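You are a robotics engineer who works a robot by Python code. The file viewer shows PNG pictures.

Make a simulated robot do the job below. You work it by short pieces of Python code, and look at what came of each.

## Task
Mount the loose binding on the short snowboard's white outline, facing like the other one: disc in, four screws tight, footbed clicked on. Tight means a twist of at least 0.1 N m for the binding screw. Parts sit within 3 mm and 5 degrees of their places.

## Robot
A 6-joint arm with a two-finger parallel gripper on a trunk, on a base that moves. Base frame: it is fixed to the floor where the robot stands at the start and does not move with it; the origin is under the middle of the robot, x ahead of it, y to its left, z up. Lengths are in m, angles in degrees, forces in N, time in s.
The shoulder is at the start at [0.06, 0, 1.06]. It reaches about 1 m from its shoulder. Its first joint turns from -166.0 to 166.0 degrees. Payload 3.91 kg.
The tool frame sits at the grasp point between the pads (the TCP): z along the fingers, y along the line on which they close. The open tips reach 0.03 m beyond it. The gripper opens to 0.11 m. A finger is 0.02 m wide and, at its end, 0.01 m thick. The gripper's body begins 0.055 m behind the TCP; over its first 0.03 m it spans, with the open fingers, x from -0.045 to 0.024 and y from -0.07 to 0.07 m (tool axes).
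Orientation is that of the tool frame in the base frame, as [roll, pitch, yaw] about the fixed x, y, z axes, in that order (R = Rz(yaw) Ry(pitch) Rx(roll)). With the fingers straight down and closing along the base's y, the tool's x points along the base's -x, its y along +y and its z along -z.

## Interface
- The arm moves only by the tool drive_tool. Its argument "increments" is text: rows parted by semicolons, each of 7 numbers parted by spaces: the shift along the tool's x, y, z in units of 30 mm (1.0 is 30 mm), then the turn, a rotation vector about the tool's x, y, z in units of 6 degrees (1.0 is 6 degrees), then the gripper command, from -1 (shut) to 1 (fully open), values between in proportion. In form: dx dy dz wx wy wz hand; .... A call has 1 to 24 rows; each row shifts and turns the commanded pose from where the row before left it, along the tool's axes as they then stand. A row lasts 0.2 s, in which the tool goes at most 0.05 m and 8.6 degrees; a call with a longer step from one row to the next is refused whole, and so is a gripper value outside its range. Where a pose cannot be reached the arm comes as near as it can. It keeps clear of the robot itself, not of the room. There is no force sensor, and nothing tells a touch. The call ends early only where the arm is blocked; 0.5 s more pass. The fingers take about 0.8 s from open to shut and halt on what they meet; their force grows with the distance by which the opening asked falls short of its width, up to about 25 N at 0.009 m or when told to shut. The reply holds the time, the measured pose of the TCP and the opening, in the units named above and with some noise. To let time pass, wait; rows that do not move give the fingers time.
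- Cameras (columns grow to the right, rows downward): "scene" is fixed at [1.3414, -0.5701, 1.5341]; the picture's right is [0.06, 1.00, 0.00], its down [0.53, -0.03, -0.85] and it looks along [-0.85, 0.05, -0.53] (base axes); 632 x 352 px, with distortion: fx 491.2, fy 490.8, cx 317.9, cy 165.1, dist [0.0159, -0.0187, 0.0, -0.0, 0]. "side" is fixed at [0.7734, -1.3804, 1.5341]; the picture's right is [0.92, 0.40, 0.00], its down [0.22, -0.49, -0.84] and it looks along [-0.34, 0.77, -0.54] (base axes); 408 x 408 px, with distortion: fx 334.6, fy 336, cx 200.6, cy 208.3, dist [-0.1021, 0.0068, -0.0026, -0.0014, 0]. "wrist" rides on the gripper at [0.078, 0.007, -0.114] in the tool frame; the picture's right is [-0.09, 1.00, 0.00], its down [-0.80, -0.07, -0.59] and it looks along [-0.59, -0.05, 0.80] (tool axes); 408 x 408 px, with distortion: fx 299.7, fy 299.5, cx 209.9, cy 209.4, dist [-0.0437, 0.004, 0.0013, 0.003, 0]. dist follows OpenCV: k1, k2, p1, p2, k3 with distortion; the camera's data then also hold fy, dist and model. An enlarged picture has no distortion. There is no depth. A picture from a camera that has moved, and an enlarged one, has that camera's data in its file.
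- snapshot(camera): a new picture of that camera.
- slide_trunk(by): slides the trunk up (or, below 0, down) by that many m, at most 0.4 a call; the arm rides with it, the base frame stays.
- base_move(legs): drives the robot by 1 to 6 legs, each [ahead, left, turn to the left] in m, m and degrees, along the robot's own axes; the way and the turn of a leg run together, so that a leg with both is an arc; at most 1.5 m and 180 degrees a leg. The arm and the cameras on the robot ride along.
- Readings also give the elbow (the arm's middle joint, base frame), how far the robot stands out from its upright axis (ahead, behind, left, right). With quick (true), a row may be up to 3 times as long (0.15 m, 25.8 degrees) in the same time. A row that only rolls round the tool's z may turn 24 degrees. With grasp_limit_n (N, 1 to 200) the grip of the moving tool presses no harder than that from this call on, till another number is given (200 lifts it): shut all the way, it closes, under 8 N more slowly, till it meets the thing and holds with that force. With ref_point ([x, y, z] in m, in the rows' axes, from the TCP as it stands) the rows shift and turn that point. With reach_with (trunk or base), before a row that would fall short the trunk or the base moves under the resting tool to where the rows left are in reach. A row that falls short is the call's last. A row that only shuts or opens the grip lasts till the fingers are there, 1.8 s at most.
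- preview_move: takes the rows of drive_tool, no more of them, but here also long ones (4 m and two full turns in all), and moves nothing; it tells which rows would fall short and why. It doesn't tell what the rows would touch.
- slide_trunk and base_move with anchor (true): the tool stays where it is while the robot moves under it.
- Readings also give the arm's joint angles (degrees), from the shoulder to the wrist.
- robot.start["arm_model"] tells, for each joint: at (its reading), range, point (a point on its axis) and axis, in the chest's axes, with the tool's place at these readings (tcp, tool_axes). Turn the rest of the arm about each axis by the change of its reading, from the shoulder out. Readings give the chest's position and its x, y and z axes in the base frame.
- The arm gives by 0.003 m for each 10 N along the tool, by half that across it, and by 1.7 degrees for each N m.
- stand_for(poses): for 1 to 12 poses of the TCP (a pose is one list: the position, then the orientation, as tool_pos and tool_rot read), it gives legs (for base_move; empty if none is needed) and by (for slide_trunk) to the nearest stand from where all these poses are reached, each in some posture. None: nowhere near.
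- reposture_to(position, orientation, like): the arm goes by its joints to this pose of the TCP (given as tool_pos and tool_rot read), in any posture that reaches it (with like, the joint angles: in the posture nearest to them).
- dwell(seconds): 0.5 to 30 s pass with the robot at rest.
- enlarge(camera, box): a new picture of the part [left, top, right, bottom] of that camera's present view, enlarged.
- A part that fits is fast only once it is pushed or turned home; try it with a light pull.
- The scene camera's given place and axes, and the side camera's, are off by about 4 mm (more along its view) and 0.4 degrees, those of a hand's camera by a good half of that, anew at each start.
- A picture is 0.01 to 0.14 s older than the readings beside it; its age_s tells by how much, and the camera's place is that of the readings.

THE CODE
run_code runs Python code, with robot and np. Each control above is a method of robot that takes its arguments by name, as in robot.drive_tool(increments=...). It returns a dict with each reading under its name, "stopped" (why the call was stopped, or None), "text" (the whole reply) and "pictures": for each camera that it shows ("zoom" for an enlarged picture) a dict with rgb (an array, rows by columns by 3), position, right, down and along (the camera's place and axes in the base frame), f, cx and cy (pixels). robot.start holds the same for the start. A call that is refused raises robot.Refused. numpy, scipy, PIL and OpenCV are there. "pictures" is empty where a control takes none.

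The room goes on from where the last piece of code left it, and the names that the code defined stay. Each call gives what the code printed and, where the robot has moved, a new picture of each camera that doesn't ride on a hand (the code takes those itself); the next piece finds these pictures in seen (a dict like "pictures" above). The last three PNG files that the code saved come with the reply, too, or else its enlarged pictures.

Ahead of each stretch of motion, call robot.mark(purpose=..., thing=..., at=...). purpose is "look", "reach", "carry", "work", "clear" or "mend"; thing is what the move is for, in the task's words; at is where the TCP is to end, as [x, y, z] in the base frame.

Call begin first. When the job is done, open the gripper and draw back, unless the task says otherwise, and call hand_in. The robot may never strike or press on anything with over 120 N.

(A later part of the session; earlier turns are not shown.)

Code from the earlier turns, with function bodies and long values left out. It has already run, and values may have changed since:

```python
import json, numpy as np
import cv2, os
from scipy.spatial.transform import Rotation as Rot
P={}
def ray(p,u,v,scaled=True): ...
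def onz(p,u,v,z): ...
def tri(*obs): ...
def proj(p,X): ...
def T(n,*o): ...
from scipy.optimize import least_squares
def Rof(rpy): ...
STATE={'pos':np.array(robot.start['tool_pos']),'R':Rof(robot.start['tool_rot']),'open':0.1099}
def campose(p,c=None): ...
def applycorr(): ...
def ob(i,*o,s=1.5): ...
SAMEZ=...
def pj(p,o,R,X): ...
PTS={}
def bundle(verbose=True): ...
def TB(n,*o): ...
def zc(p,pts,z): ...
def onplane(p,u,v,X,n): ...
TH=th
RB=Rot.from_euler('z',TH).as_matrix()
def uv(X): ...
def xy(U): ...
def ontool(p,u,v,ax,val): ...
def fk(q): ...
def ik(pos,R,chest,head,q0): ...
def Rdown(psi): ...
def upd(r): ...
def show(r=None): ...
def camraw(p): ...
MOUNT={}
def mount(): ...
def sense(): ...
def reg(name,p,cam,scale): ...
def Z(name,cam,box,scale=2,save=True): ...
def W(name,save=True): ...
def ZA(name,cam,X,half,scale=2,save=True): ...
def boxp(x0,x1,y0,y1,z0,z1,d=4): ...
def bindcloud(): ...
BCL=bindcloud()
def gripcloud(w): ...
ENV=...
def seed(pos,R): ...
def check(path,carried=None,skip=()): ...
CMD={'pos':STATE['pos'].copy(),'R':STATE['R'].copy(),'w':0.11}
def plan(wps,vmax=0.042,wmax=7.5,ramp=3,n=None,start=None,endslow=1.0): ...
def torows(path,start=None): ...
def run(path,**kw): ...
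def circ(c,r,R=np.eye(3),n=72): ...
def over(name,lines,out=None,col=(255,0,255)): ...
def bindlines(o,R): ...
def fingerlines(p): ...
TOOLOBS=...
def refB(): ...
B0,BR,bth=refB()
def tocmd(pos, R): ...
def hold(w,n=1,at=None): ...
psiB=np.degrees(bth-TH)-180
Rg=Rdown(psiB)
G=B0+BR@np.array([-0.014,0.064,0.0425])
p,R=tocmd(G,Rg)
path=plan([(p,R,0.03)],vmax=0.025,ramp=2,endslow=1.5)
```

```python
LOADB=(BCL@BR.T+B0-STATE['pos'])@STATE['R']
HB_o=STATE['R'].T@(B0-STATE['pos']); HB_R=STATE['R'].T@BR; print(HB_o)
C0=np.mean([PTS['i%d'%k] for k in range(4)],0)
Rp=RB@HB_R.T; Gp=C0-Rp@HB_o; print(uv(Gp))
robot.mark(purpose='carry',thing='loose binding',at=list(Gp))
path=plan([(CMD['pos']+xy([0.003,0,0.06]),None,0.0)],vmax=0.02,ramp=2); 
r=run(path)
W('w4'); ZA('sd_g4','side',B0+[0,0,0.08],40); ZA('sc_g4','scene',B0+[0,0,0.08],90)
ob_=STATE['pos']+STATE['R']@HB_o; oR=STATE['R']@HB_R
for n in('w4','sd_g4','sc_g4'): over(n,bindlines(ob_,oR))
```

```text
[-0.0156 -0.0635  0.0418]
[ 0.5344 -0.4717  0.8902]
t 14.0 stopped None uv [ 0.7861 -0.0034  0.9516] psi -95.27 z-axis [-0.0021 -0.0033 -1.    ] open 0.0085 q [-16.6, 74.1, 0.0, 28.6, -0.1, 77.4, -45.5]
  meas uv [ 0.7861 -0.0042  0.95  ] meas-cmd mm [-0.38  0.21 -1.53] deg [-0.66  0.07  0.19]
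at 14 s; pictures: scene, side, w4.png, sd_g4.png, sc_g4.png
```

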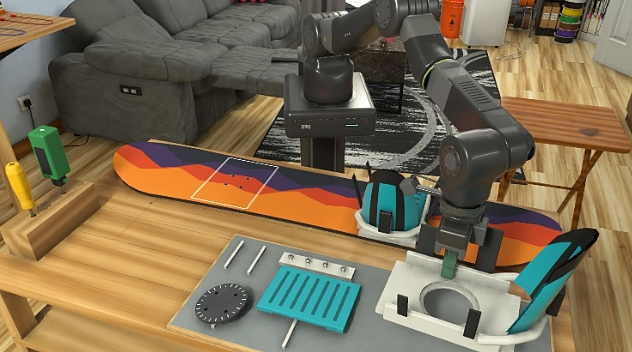

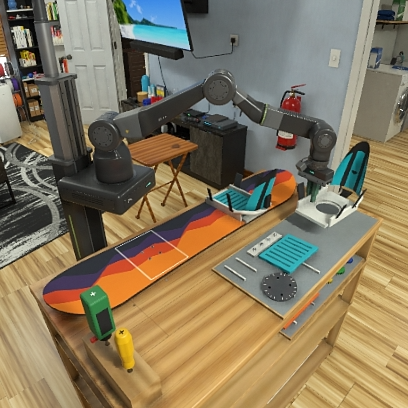

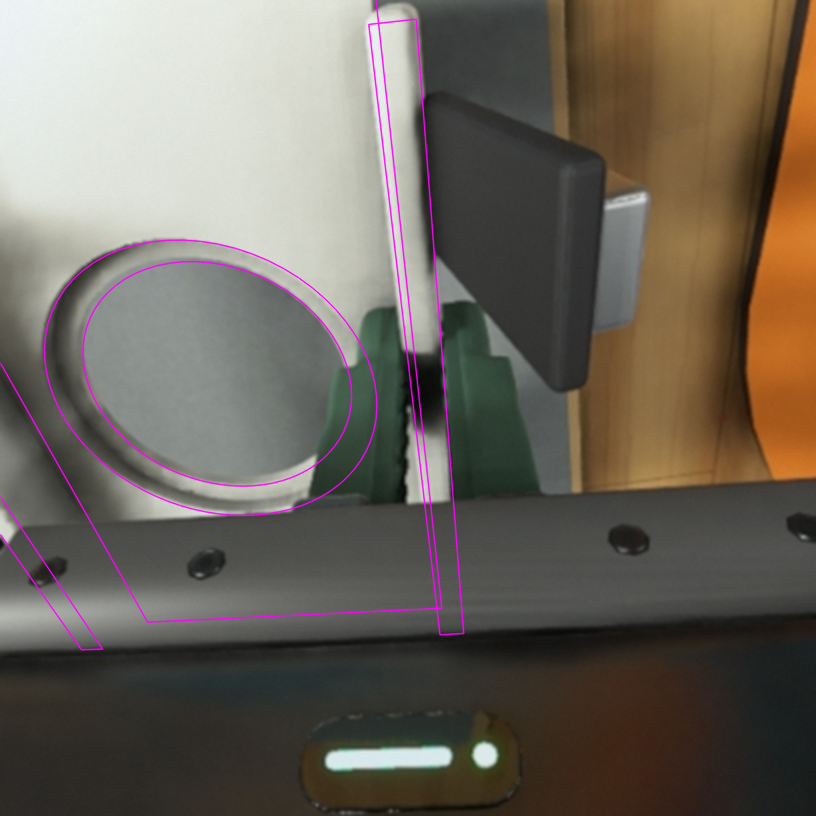

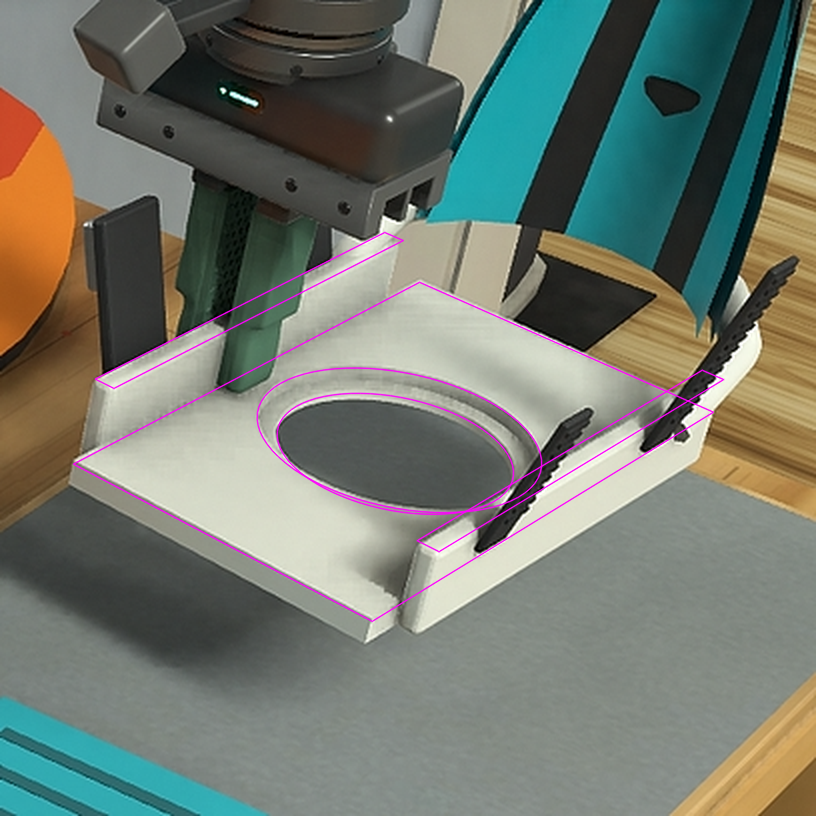

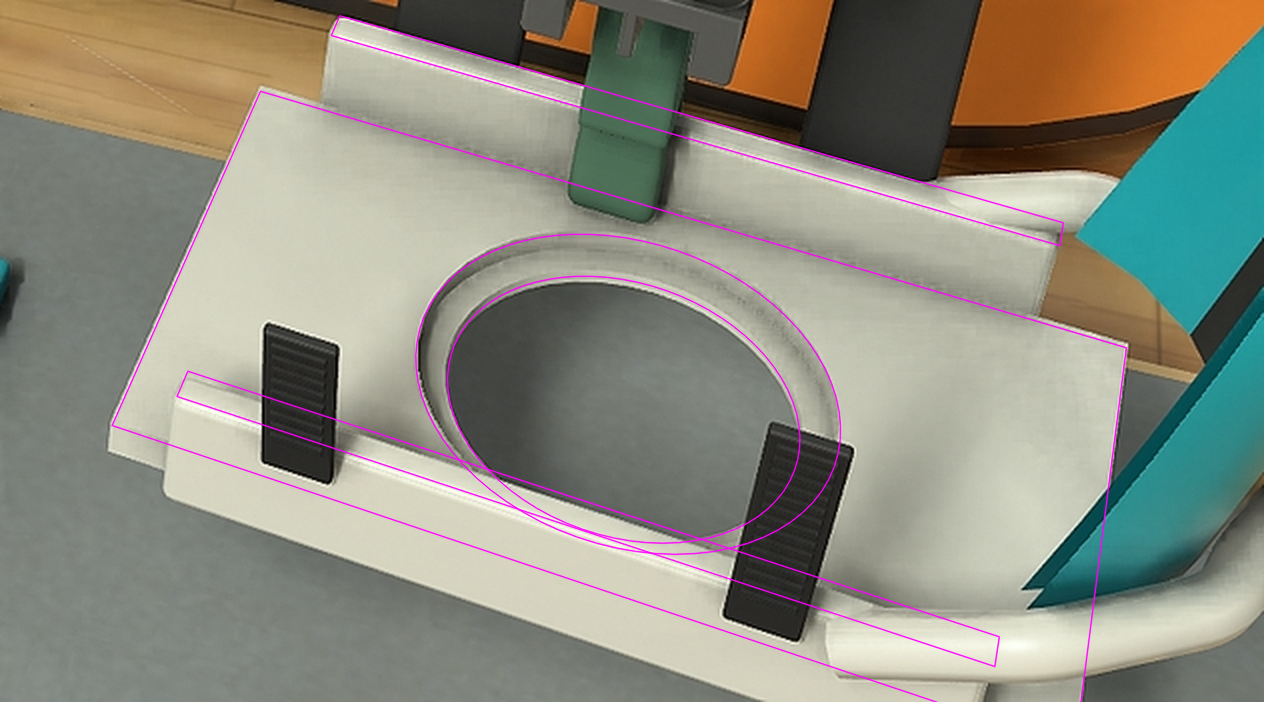

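```python
ENV.pop('loose')
p,R=tocmd(Gp+[0,0,0.014],Rp)
path=plan([(xy([0.805,-0.12,0.958]),Rdown(-97),0),(xy([0.79,-0.27,0.958]),Rdown(-112),0),(xy([0.67,-0.42,0.945]),Rdown(-155),0),(p+xy([0.012,0.002,0.018]),R,0),(p,R,0)],vmax=0.036,wmax=6.5,ramp=3); print(len(path))
check(path,LOADB)
```

```text
22
clearances {('grip', 'mounted'): (0.031, 4), ('load', 'mounted'): (0.0613, 2), ('load', 'screws'): (0.0452, 12), ('load', 'fb'): (0.0417, 13), ('grip', 'fb'): (0.0609, 9), ('grip', 'screws'): (0.0606, 10), ('load', 'disc'): (0.0364, 13), ('grip', 'disc'): (0.1062, 9)} ik err 0.0 q end [ 21.  45.   0. 112.   2.  24.   0.]
at 14 s; pictures: none, as the robot has not moved
```

```python
r=run(path)
Z('w5','wrist',[10,100,200,290]); ZA('sd_g5','side',C0+[0,0,0.02],45); ZA('sc_g5','scene',C0+[0,0,0.02],65)
```

```text
t 19.0 stopped None uv [ 0.5369 -0.4737  0.9068] psi 179.83 z-axis [ 0.0088  0.0192 -0.9998] open 0.0085 q [21.0, 44.5, 0.0, 111.6, 2.7, 23.3, -0.6]
  meas uv [ 0.5363 -0.4725  0.9061] meas-cmd mm [ 1.57 -0.58  0.39] deg [ 0.46 -0.3  -0.09]
at 19 s; pictures: scene, side, w5.png, sd_g5.png, sc_g5.png
```

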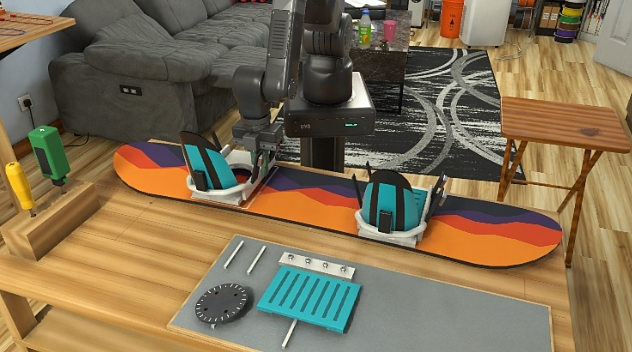

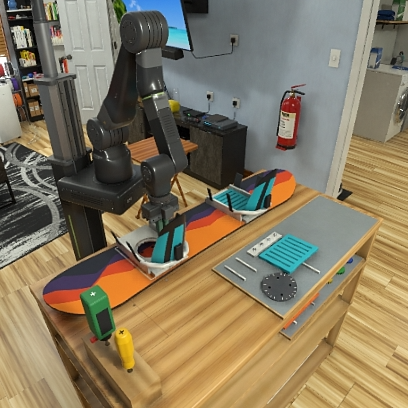

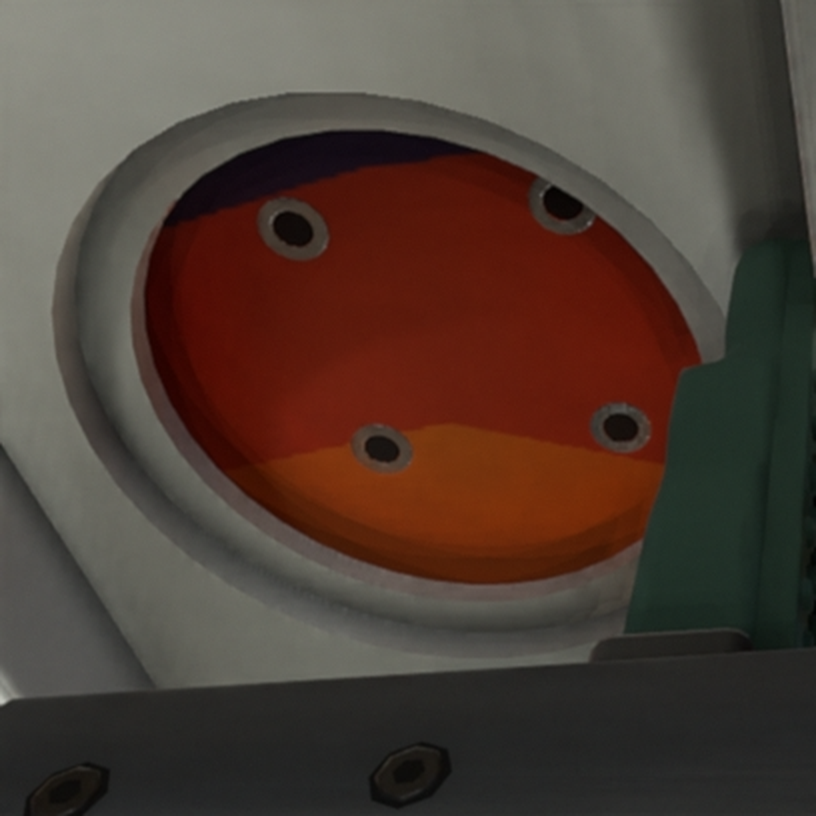

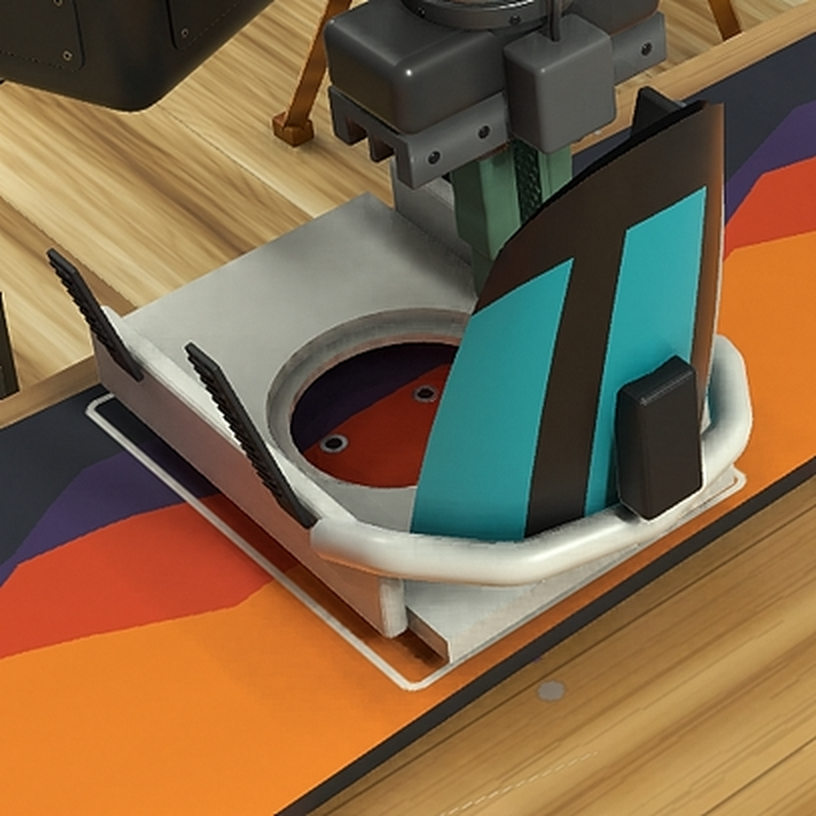

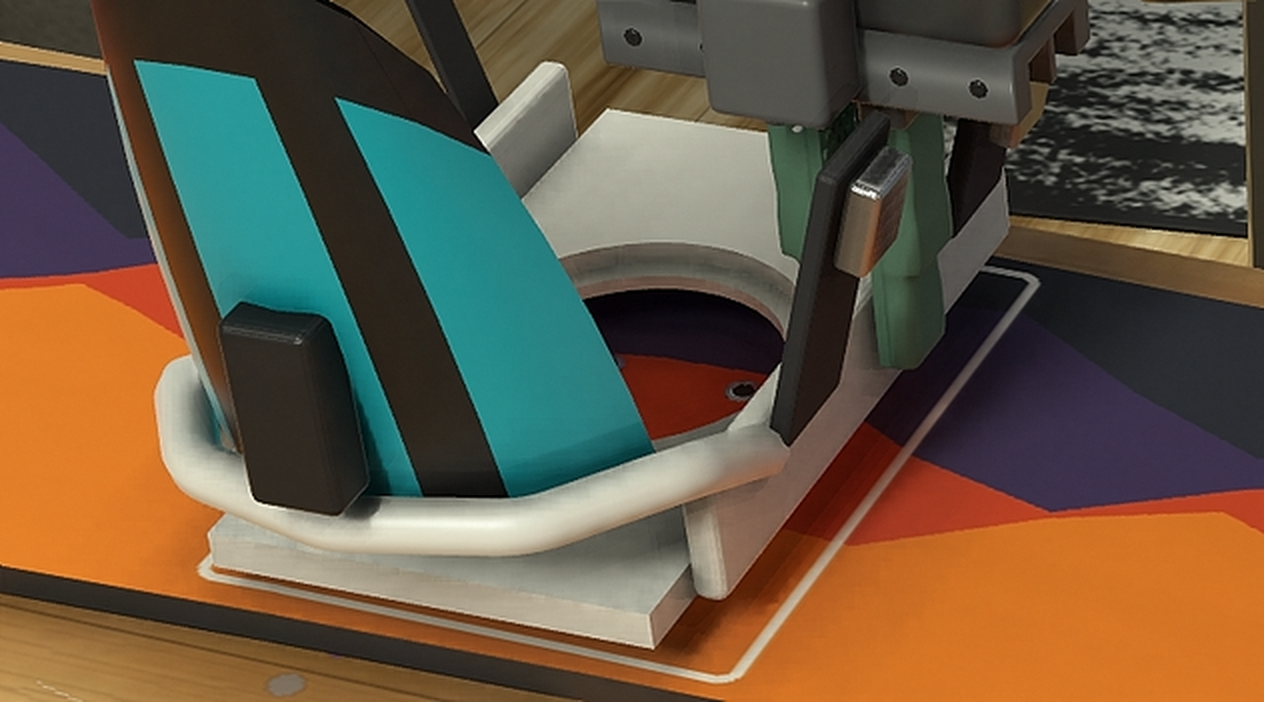

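```python
from scipy.ndimage import map_coordinates, gaussian_filter
def blob(name,u,v,r,dark=True):
    g=P[name]['big'].astype(float).mean(2)
    for it in range(3):
        x0,y0=int(u-r),int(v-r); s=g[y0:y0+2*r+1,x0:x0+2*r+1]; yy,xx=np.mgrid[:s.shape[0],:s.shape[1]]
        m=(xx+x0-u)**2+(yy+y0-v)**2<=r*r; lo,hi=np.percentile(s[m],5),np.percentile(s[m],95)
        k=((s<(lo+hi)/2) if dark else (s>(lo+hi)/2)).astype(np.uint8)*m
        n,lab=cv2.connectedComponents(k.astype(np.uint8)); k=lab==lab[int(round(v-y0)),int(round(u-x0))]
        u,v=xx[k].mean()+x0,yy[k].mean()+y0
    return u,v
for i,(a,b,r_) in {'i0':(293,229,28),'i3':(381,448,23),'i2':(620,427,23)}.items():
    u,v=blob('w5',a,b,r_); print(i,u,v,proj('w5',PTS[i])); ob(i,('w5',u,v),s=1)
ob('g1',('sd_g5',551,691),('sc_g5',286,684))
sol=bundle()
def edgepts(name,L,rng=8,minc=1.0):
    # L: 3D polyline; returns (index,u,v,normal) of the strongest edge near each projected point
    p=P[name]; g=gaussian_filter(p['big'].astype(float),(1.2,1.2,0)); q=np.array([proj(p,X) for X in L]); t=np.gradient(q,axis=0); t/=np.linalg.norm(t,axis=1)[:,None]; nn=np.c_[-t[:,1],t[:,0]]
    s=np.arange(-rng,rng+.01,.25); out=[]
    for i in range(len(q)):
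        pr=0
        for o in(-2,0,2):
            c=q[i]+o*t[i]+s[:,None]*nn[i]
            pr=pr+np.array([map_coordinates(g[...,k],[c[:,1],c[:,0]],order=1,mode='nearest') for k in range(3)])/3
        d=np.linalg.norm(np.gradient(pr,.25,axis=1),axis=0); k=d.argmax()
        if 2<k<len(s)-3 and d[k]>minc:
            w=np.clip(d-0.6*d[k],0,None)*(abs(s-s[k])<3); out.append((i,q[i]+(w@s/w.sum())*nn[i],nn[i]))
    return out
def arc(r,z,a0,a1,n=24,c=(0,0)):
    a=np.radians(np.linspace(a0,a1,n)); return np.c_[c[0]+r*np.cos(a),c[1]+r*np.sin(a),np.full(n,z)]/1000
def fitrigid(o,R,pts=(),edges=(),prior=(.01,.01,.01,.1,.1,.1),iters=2,rng=8):
    o0,R0=o.copy(),R.copy()
    for it in range(iters):
        E=[(n,L[i],q,nn) for n,L in edges for i,q,nn in edgepts(n,L@R.T+o,rng=rng if it==0 else 5)]
        def f(x):
            oo=o0+RB@x[:3]; RR=RB@Rot.from_rotvec(x[3:]).as_matrix()@RB.T@R0
            r=[e for n,u,v,X in pts for e in (proj(n,oo+RR@np.array(X)/1000)-(u,v))/1.5]
            r+=[(proj(n,oo+RR@X)-q)@nn/2 for n,X,q,nn in E]
            return np.r_[r,x/np.array(prior)]
        s=least_squares(f,np.zeros(6),x_scale=1e-3,loss='soft_l1'); x=s.x; o=o0+RB@x[:3]; R=RB@Rot.from_rotvec(x[3:]).as_matrix()@RB.T@R0
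    print('fit rms',np.sqrt((s.fun**2).mean()).round(2),'n',len(s.fun),'pt res',(s.fun[:2*len(pts)]*1.5).round(1))
    return o,R
def rep(n,o,R): print(n,'off mm',(uv(o-C0)*1000).round(2),'rot deg',np.degrees(Rot.from_matrix(RB.T@R).as_rotvec()).round(2))
I=np.array([PTS['i%d'%k] for k in range(4)]); C0=I.mean(0); eu=(I[2]+I[3]-I[0]-I[1]); ev=(I[1]+I[2]-I[0]-I[3]); print('C0',uv(C0),np.degrees((np.arctan2(eu[1],eu[0])+np.arctan2(-ev[0],ev[1]))/2-TH))
o=STATE['pos']+STATE['R']@HB_o; R=STATE['R']@HB_R; rep('pred',o,R)
pts=[('sc_g5',211,533,(105,-60,10)),('sd_g5',447,641,(105,-60,10)),('sc_g5',212,561,(105,-60,0)),('sd_g5',448,663,(105,-60,0)),('sc_g5',651,617,(105,60,10)),('sc_g5',653,648,(105,60,0)),('sc_g5',608,109,(-105,-60,10)),('sd_g5',366,193,(-105,60,10))]
o,R=fitrigid(o,R,pts,[('w5',arc(48,10,120,330,40)),('w5',arc(40,4,100,200,20)),('w5',arc(40,0,270,400,24))]); rep('fit',o,R)
for n in('w5','sd_g5','sc_g5'): over(n,bindlines(o,R)+[circ(o,.04,R)]+list(I))
```

```text
i0 292.8086876155268 228.84288354898337 [288.5746 224.5377]
i3 381.7455048409405 448.655601659751 [377.303  444.7982]
i2 620.3753086419753 427.4283950617284 [615.5089 423.4667]
cost 21.796105165651532 269
scene [ 0.1767 -3.52    8.8806] [-0.1183  0.0245  0.0836]
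side [-0.1359  3.8026 -0.3205] [ 0.0134 -0.2525 -0.0737]
wrist [-1.2499 -2.0872  1.6735] [-0.1114  0.0461  0.0011]
stop 0 [-0.1273 -0.0135  0.0968] [-0.0274  0.0137 -0.0461]
stop 1 [0.2042 0.1811 0.1177] [ 0.0528 -0.073   0.0377]
stop 2 [ 0.0882 -0.0692 -0.1645] [-0.0452 -0.0011  0.0257]
stop 5 [-0.1424 -0.084  -0.0448] [-0.001   0.0041 -0.0085]
sd_out t1 [-2.7  0.6]
sd_g2t g5 [-0.8 -3.1]
sc_g0 (-0.01, np.float64(0.0557), 0.03) [-2.5  2.6]
w0_fl (-0.01, np.float64(-0.0557), 0.03) [5.9 9.1]
w0_fr (0.01, np.float64(0.0557), 0.03) [1.2 5.5]
w0_fr (-0.01, np.float64(0.0557), 0.03) [-3.6 14.4]
sd_g2t (0.0098, -0.0187, 0.03) [-3.5  2.3]
w2z (0.0098, -0.0187, 0.03) [ 0.6 -5.1]
sc_g2 (0, -0.027, 0.03) [-5.8 -6.6]
C0 [ 0.5505 -0.5346  0.8486] 0.052894426842177
pred off mm [ 1.42 -0.51 14.5 ] rot deg [ 1.12 -0.36 -0.28]
fit rms 1.04 n 92 pt res [-4.9 -1.2  2.4 -0.4  1.1  4.1  4.2  0.2 -2.7 -0.1  0.4  2.8 -0.2 -0.
  5.1 -2.3]
fit off mm [ 0.52 -0.99 13.69] rot deg [ 1.6   0.94 -0.45]
at 19 s; pictures: w5.png, sd_g5.png, sc_g5.png
```

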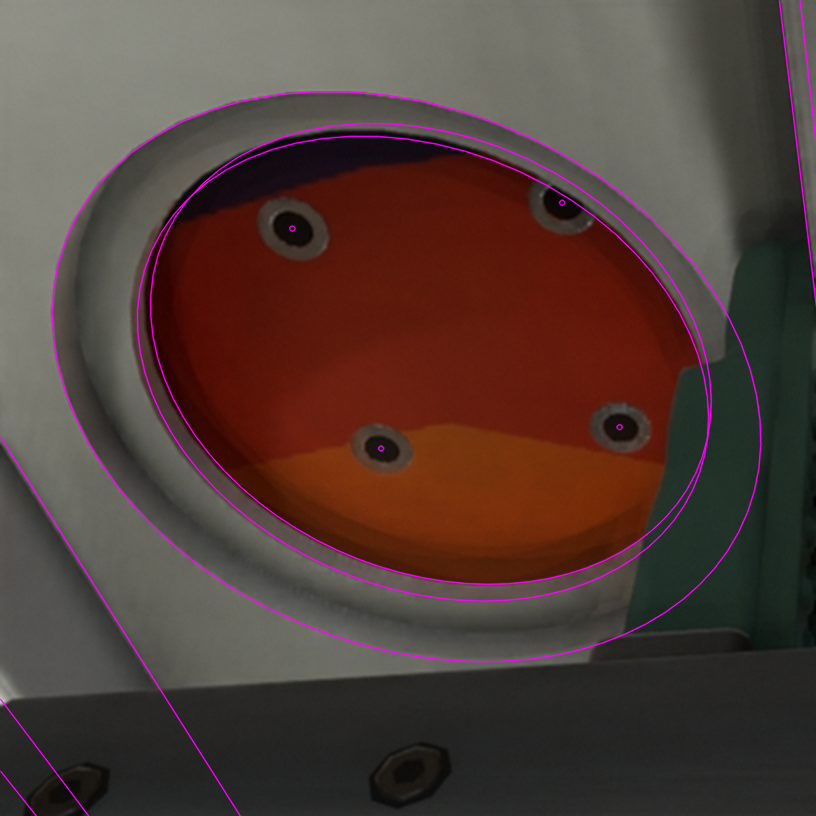

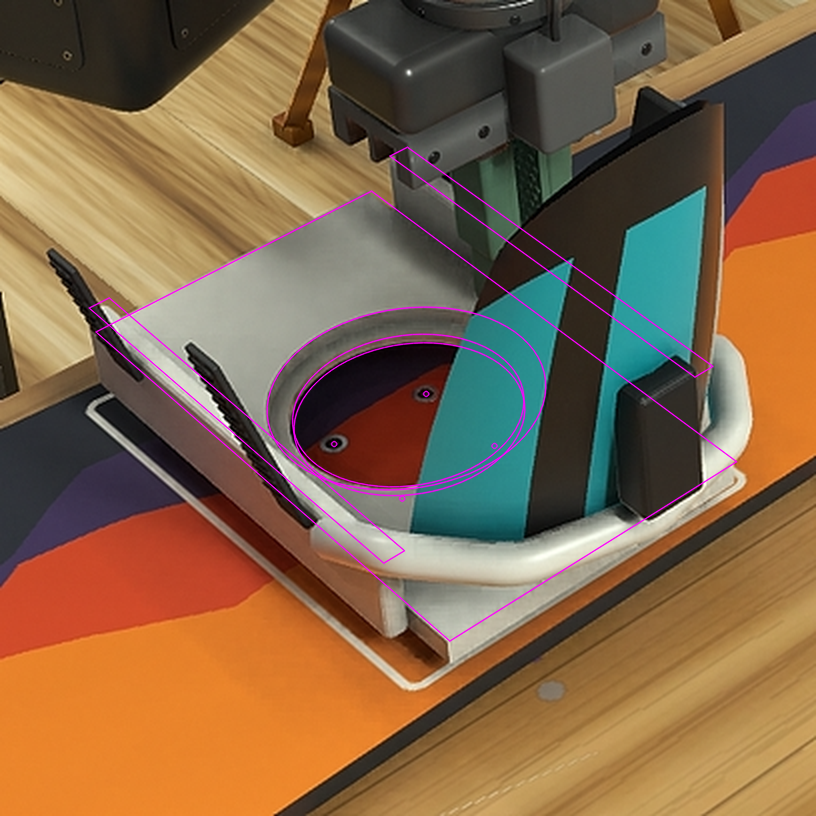

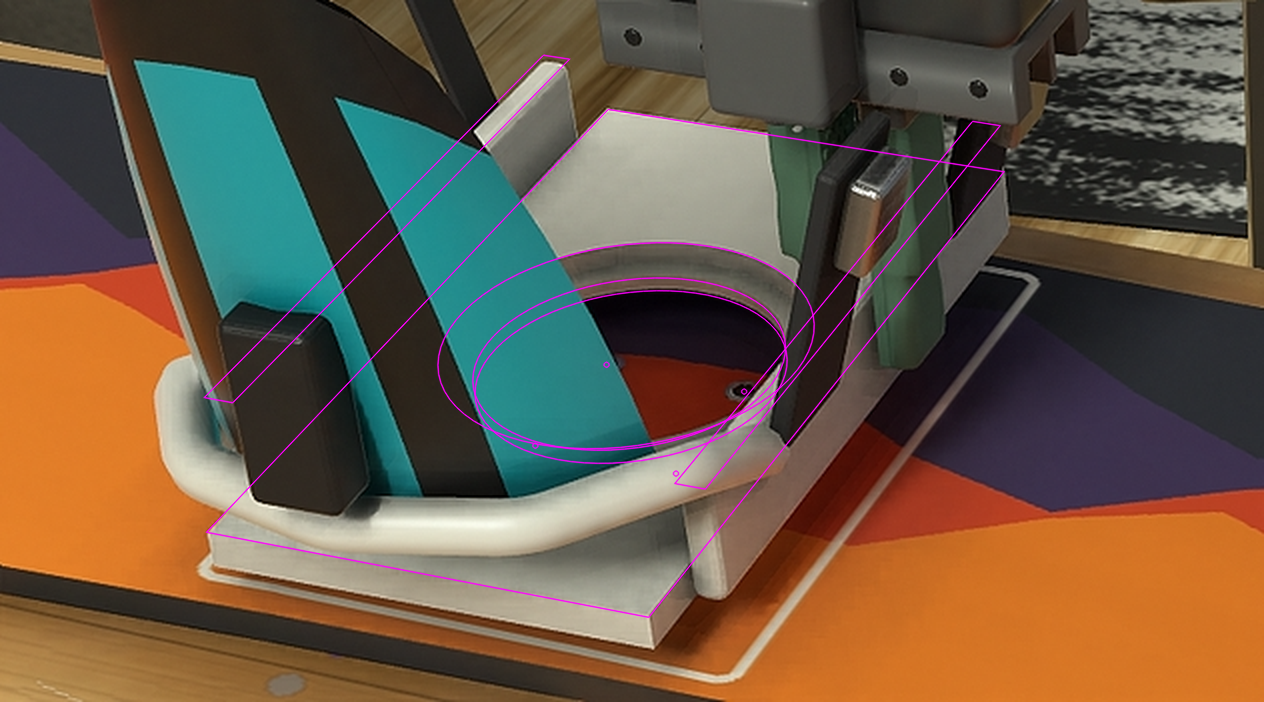

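```python
for rr,zs in((41,4),(41,3),(41,5),(40.5,4)):
    o2,R2=fitrigid(o,R,pts,[('w5',arc(48,10,120,330,40)),('w5',arc(rr,zs,100,200,20)),('w5',arc(rr,zs,260,360,20)),('w5',arc(rr,0,270,400,24))],rng=6); rep('fit %s %s'%(rr,zs),o2,R2)
```

```text
fit rms 1.11 n 125 pt res [-5.7  3.9  2.1  3.9  0.6  9.   3.9  4.3 -4.1  2.7 -0.6  5.5 -1.9  0.8
  4.1 -2.5]
fit 41 4 off mm [ 0.58 -1.38 13.13] rot deg [ 1.92  1.28 -0.43]
fit rms 1.22 n 107 pt res [-5.   0.5  2.2  1.   1.2  5.7  4.1  1.4 -3.3 -0.2  0.   2.8 -0.4 -0.2
  5.  -3.5]
fit 41 3 off mm [ 0.52 -1.03 13.71] rot deg [ 1.87  1.1  -0.48]
fit rms 1.02 n 105 pt res [-4.9  1.4  1.9  1.8  1.3  6.6  3.7  2.2 -3.4  0.6 -0.   3.5 -0.3  0.4
  4.8 -3.1]
fit 41 5 off mm [ 0.42 -1.1  13.45] rot deg [ 1.9   1.13 -0.49]
fit rms 0.83 n 125 pt res [-5.4  0.2  2.   1.   0.6  5.5  3.7  1.5 -3.2  0.9 -0.1  3.8 -1.2  0.6
  4.4 -1.6]
fit 40.5 4 off mm [ 0.48 -1.26 13.36] rot deg [ 1.64  1.   -0.43]
at 19 s; pictures: none, as the robot has not moved
```

```python
o,R=o2,R2
HB_o=STATE['R'].T@(o-STATE['pos']); HB_R=STATE['R'].T@R
Rp=RB@HB_R.T; Gp=C0-Rp@HB_o
p,Rc=tocmd(Gp,Rp)
r=run(plan([(p+[0,0,0.005],Rc,0),(p+[0,0,0.0003],Rc,0)],n=5,ramp=1.5))
Z('w6','wrist',[10,100,200,290]); ZA('sd_g6','side',C0+[0,0,0.02],45); ZA('sc_g6','scene',C0+[0,0,0.02],65)
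o=STATE['pos']+STATE['R']@HB_o; R=STATE['R']@HB_R; rep('pred',o,R)
for n in('w6','sd_g6','sc_g6'): over(n,bindlines(o,R)+[circ(o,.0405,R)]+list(I))
```

```text
t 21.1 stopped None uv [ 0.5354 -0.469   0.8905] psi -179.77 z-axis [ 0.021  -0.0174 -0.9996] open 0.0085 q [19.2, 46.8, 0.0, 113.6, -3.5, 18.5, 6.6]
  meas uv [ 0.5341 -0.469   0.8906] meas-cmd mm [1.1  0.52 0.04] deg [-0.13 -0.06  0.  ]
pred off mm [-0.54  0.7   0.55] rot deg [-0.59  0.24  0.09]
at 21 s; pictures: scene, side, w6.png, sd_g6.png, sc_g6.png
```

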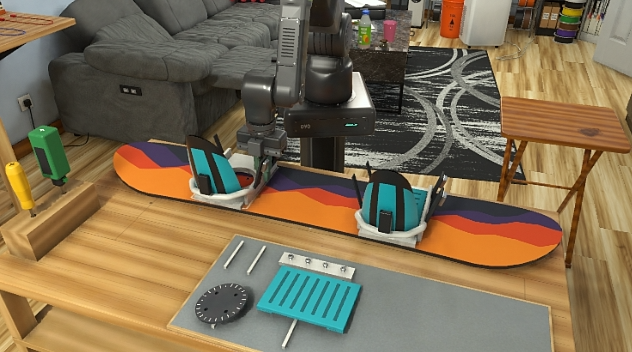

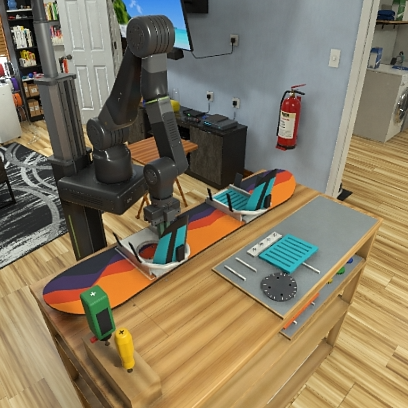

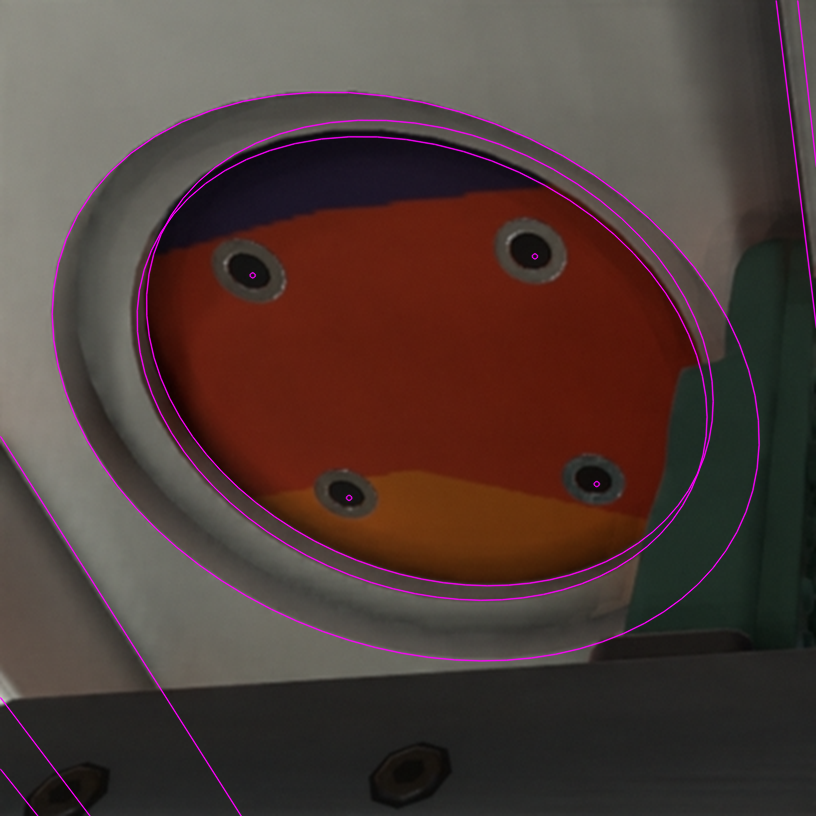

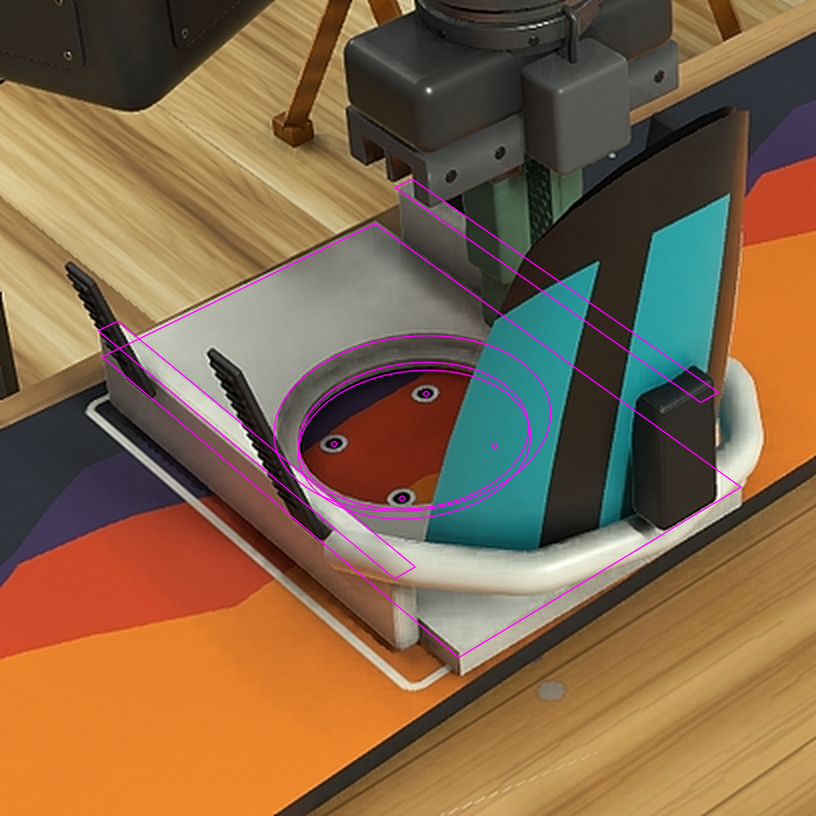

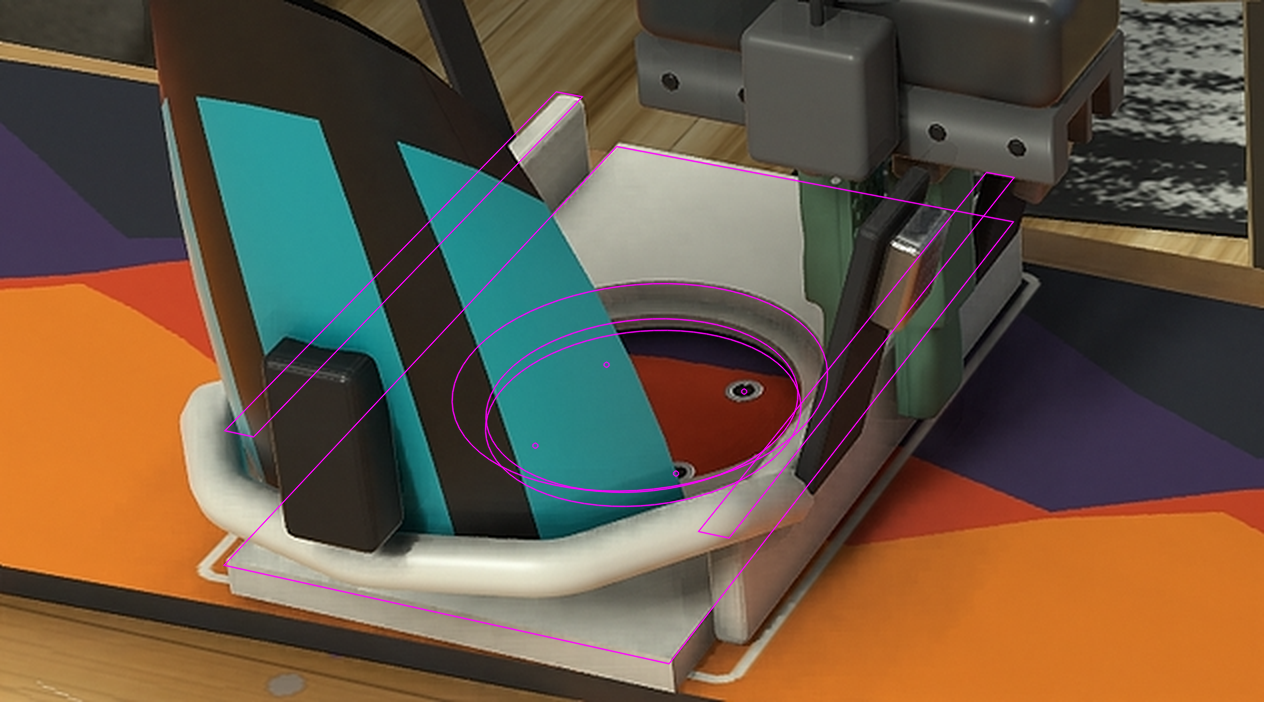

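```python
def relocate(name,obs,others=(),upd_state=True,sig=0.7):
    # obs: list of (X,u,v); refine this wrist picture's pose against known landmarks
    p=P[name]; o0,R0=campose(p)
    def f(x):
        o=o0+x[:3]; R=Rot.from_rotvec(x[3:]).as_matrix()@R0
        return np.r_[np.ravel([(pj(p,o,R,X)-(u,v))/sig for X,u,v in obs]),x[:3]/.0005,x[3:]/.0012]
    s=least_squares(f,np.zeros(6),x_scale=1e-3); x=s.x; dR=Rot.from_rotvec(x[3:]).as_matrix()
    print('relocate mm',(uv(x[:3])*1000).round(2),'deg',np.degrees(uv(x[3:])).round(3),'res',(s.fun[:-6]*sig).round(1))
    for n in(name,*others):
        q=P[n]; q['position']=o0+x[:3]; q['right'],q['down'],q['along']=(dR@R0).T
    if upd_state:
        o,R=STATE['cam']; t=o0+x[:3]+dR@(o-STATE['R']@MOUNT['t']-o0); STATE['pos']=t; STATE['R']=dR@R@MOUNT['R'].T
    return x
obs=[(PTS['i%d'%k],*blob('w6',a,b,r_)) for k,(a,b,r_) in enumerate([(249,270,28),(530,250,28),(594,479,23),(346,494,23)])]
relocate('w6',obs)
o=STATE['pos']+STATE['R']@HB_o; R=STATE['R']@HB_R; rep('pred',o,R)
pts=[('sc_g6',229,565,(105,-60,10)),('sd_g6',459,657,(105,-60,10)),('sc_g6',230,593,(105,-60,0)),('sd_g6',460,676,(105,-60,0)),('sc_g6',672,662,(105,60,10)),('sc_g6',674,692,(105,60,0)),('sc_g6',616,144,(-105,-60,10)),('sd_g6',374,222,(-105,60,10))]
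for rr in(40.5,41):
  o2,R2=fitrigid(o,R,pts,[('w6',arc(48,10,120,330,40)),('w6',arc(rr,4,100,200,20)),('w6',arc(rr,4,260,360,20)),('w6',arc(rr,0,270,400,24))],rng=8); rep('fit',o2,R2)
Z('w6','wrist',[10,100,200,290],save=False); relocate('w6',obs)
over('w6',[circ(C0+[0,0,.01],.048),circ(C0+[0,0,.004],.041),circ(C0,.041)]+list(I))
```

```text
relocate mm [0.44 0.45 0.39] deg [ 0.018 -0.041 -0.012] res [-0.1 -0.3  0.5  0.3 -0.1  0.2 -0.2 -0. ]
pred off mm [-0.01  1.17  0.99] rot deg [-0.57  0.2   0.08]
fit rms 0.72 n 125 pt res [-4.  -0.   1.8 -1.1  0.3  5.   2.7  2.9 -1.2  0.8  0.1  4.3  0.3  1.2
  1.4 -0.3]
fit off mm [-0.25  1.21  1.06] rot deg [-0.56  0.29  0.21]
fit rms 0.98 n 125 pt res [-4.3  3.4  1.8  1.6  0.2  8.3  2.8  5.5 -2.   2.3 -0.4  5.7 -0.4  1.4
  1.2 -1.1]
fit off mm [-0.15  1.1   0.86] rot deg [-0.29  0.55  0.2 ]
relocate mm [0.44 0.45 0.39] deg [ 0.018 -0.041 -0.012] res [-0.1 -0.3  0.5  0.3 -0.1  0.2 -0.2 -0. ]
at 21 s; pictures: w6.png
```

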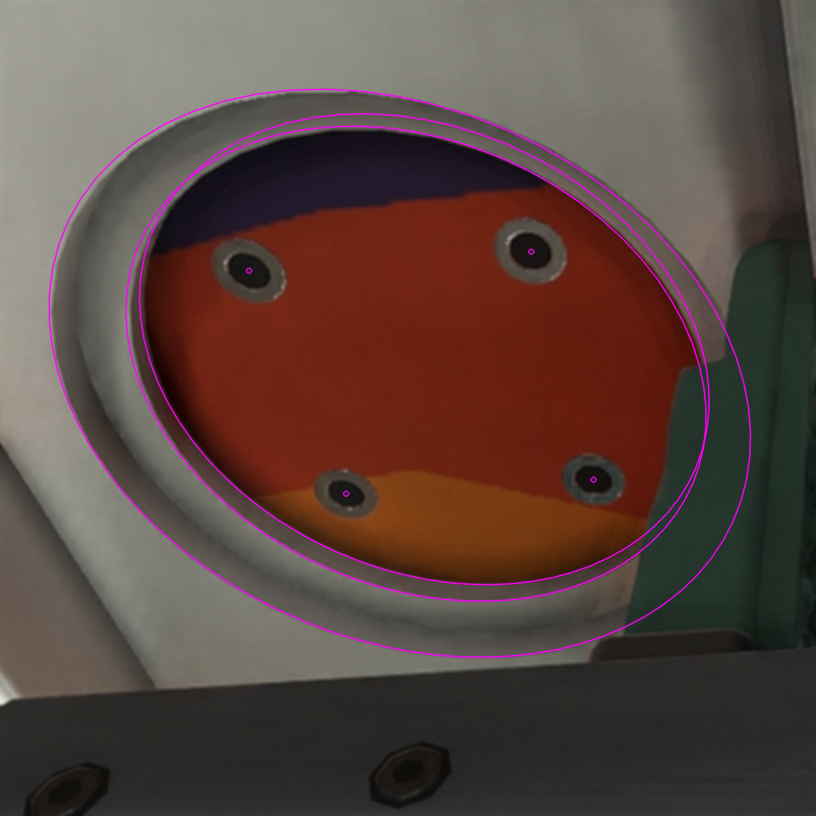

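```python
o=C0+xy([-0.0002,0.00115,0.00095]); R=RB@Rot.from_rotvec(np.radians([-0.45,0.35,0.2])).as_matrix()
HB_o=STATE['R'].T@(o-STATE['pos']); HB_R=STATE['R'].T@R
Rp=RB@HB_R.T; Gp=C0-Rp@HB_o
p,Rc=tocmd(Gp+[0,0,0.0001],Rp)
r=run(plan([(p,Rc,0)],n=2,ramp=1))
def lookB(tag):
    Z('w'+tag,'wrist',[10,100,200,290],save=False); ZA('sd_g'+tag,'side',C0+[0,0,0.02],45,save=False); ZA('sc_g'+tag,'scene',C0+[0,0,0.02],65,save=False)
    obs=[(PTS['i%d'%k],*blob('w'+tag,*proj('w'+tag,PTS['i%d'%k]),r_)) for k,r_ in enumerate([28,28,23,23])]
    relocate('w'+tag,obs); w='w'+tag
    o2,R2=fitrigid(C0.copy(),RB.copy(),[],[(w,arc(48,10,120,330,40)),(w,arc(40.7,4,100,200,20)),(w,arc(40.7,4,260,360,20)),(w,arc(40.7,0,270,400,24))],prior=(.003,.003,.0003,.003,.003,.01),rng=8); rep('fit',o2,R2)
    over(w,[circ(C0+[0,0,.01],.048),circ(C0+[0,0,.004],.041),circ(C0,.041)]+list(I))
    for n in('sd_g'+tag,'sc_g'+tag): over(n,bindlines(C0,RB)+list(I))
lookB('7')
```

```text
t 21.9 stopped None uv [ 0.5347 -0.4718  0.8913] psi -179.77 z-axis [ 0.0279 -0.0069 -0.9996] open 0.0085 q [19.9, 46.8, 0.0, 113.4, -1.9, 18.1, 4.4]
  meas uv [ 0.5347 -0.472   0.8901] meas-cmd mm [ 1.51 -1.07 -0.01] deg [-0.11 -0.08  0.15]
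relocate mm [0.15 0.67 0.3 ] deg [ 0.034 -0.029 -0.021] res [-0.2 -0.5  0.6  0.2 -0.1  0.4 -0.2  0. ]
fit rms 0.33 n 109 pt res []
fit off mm [ 0.44 -1.6  -0.67] rot deg [-0.12  0.02  0.01]
at 22 s; pictures: scene, side, w7.png, sd_g7.png, sc_g7.png
```

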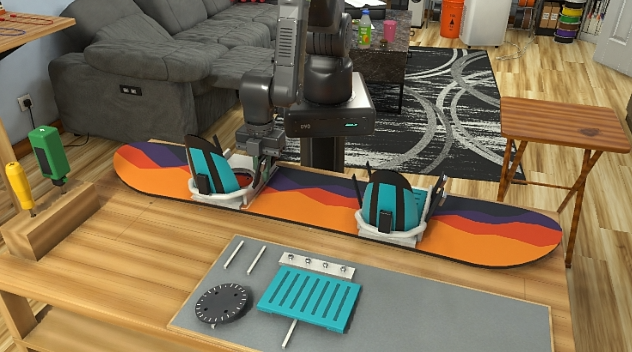

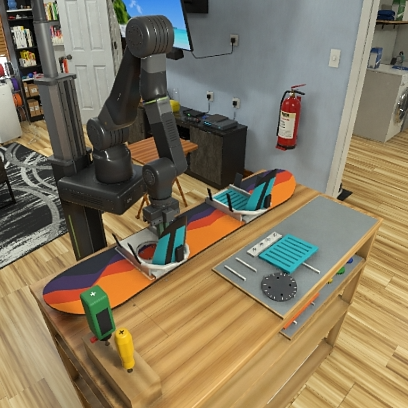

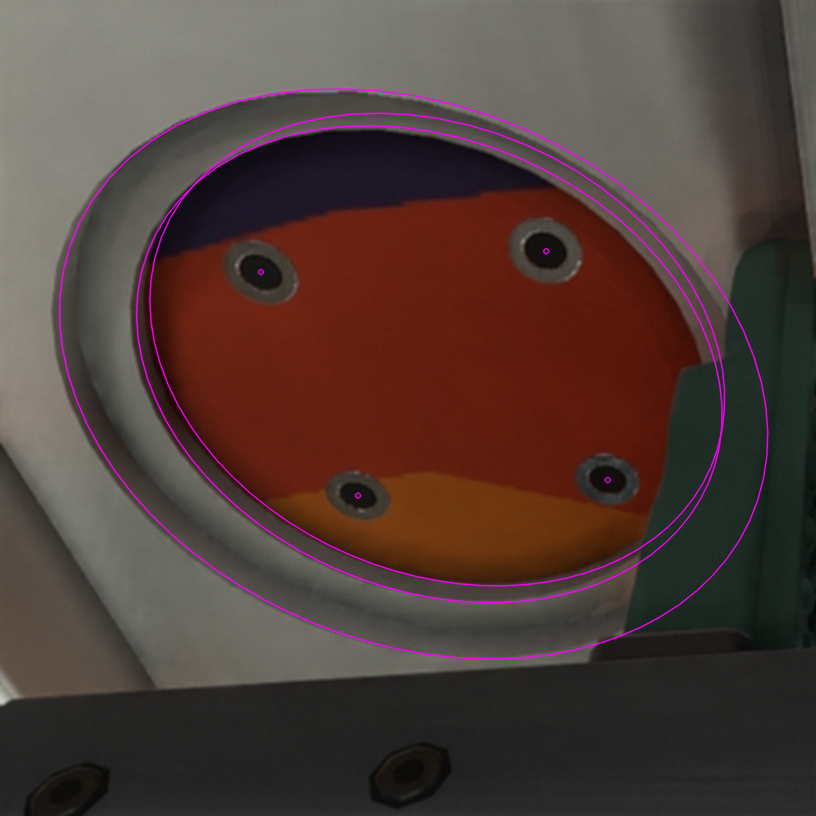

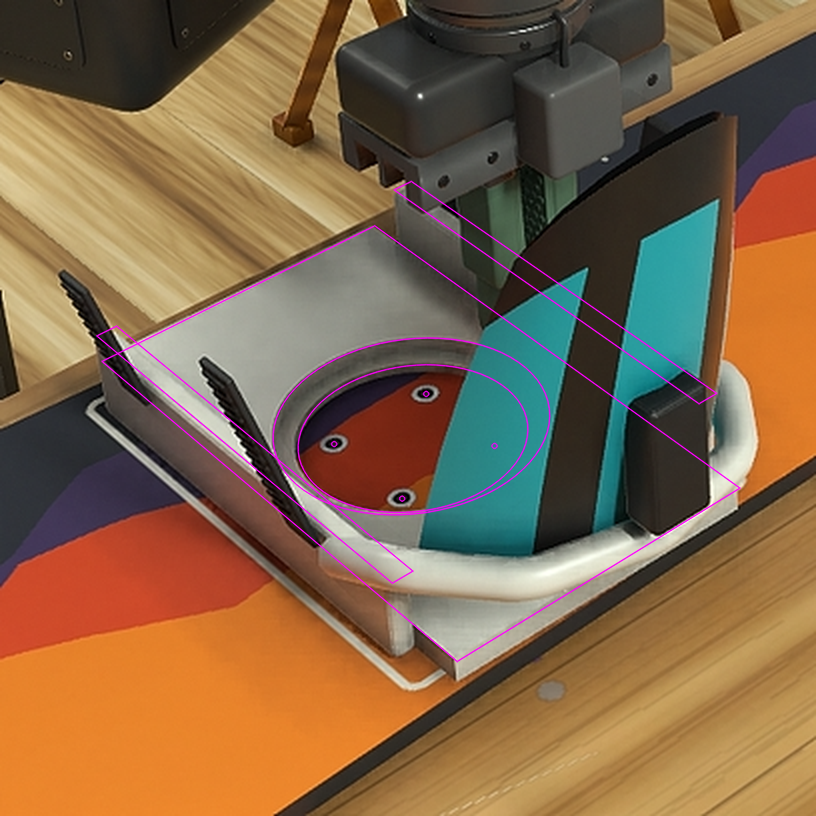

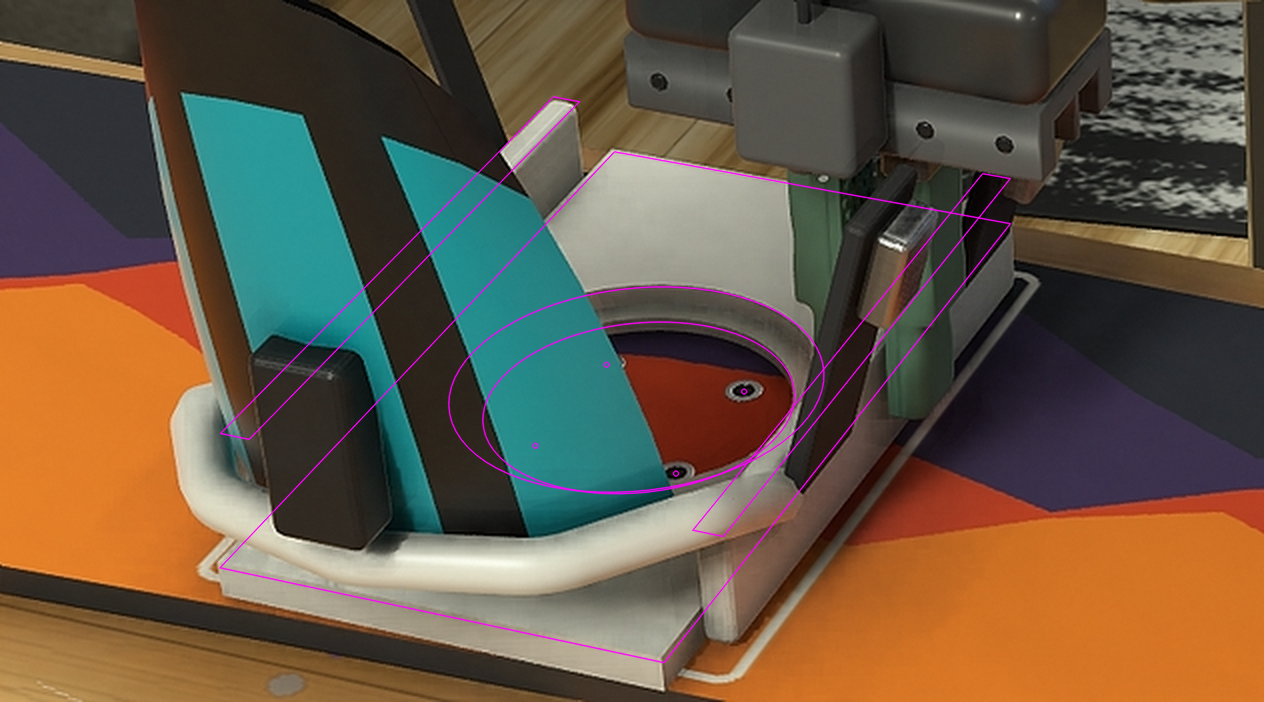

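```python
r=run(plan([(CMD['pos']+xy([-0.0001,0.0006,-0.0002]),None,0)],n=3,ramp=1))
lookB('8')
```

```text
t 22.5 stopped None uv [ 0.5345 -0.4712  0.8904] psi -179.67 z-axis [ 0.028  -0.0068 -0.9996] open 0.0085 q [19.6, 46.8, 0.0, 113.5, -2.1, 18.0, 4.8]
  meas uv [ 0.5347 -0.4704  0.8907] meas-cmd mm [ 1.56 -0.05  0.75] deg [ 0.04 -0.09  0.17]
relocate mm [-0.36  0.49  0.17] deg [ 0.014  0.008 -0.011] res [-0.4 -0.1  0.6 -0.1  0.   0.1 -0.2  0. ]
fit rms 0.27 n 109 pt res []
fit off mm [-0.09 -0.04 -0.52] rot deg [-0.04  0.02 -0.  ]
at 23 s; pictures: scene, side, w8.png, sd_g8.png, sc_g8.png
```

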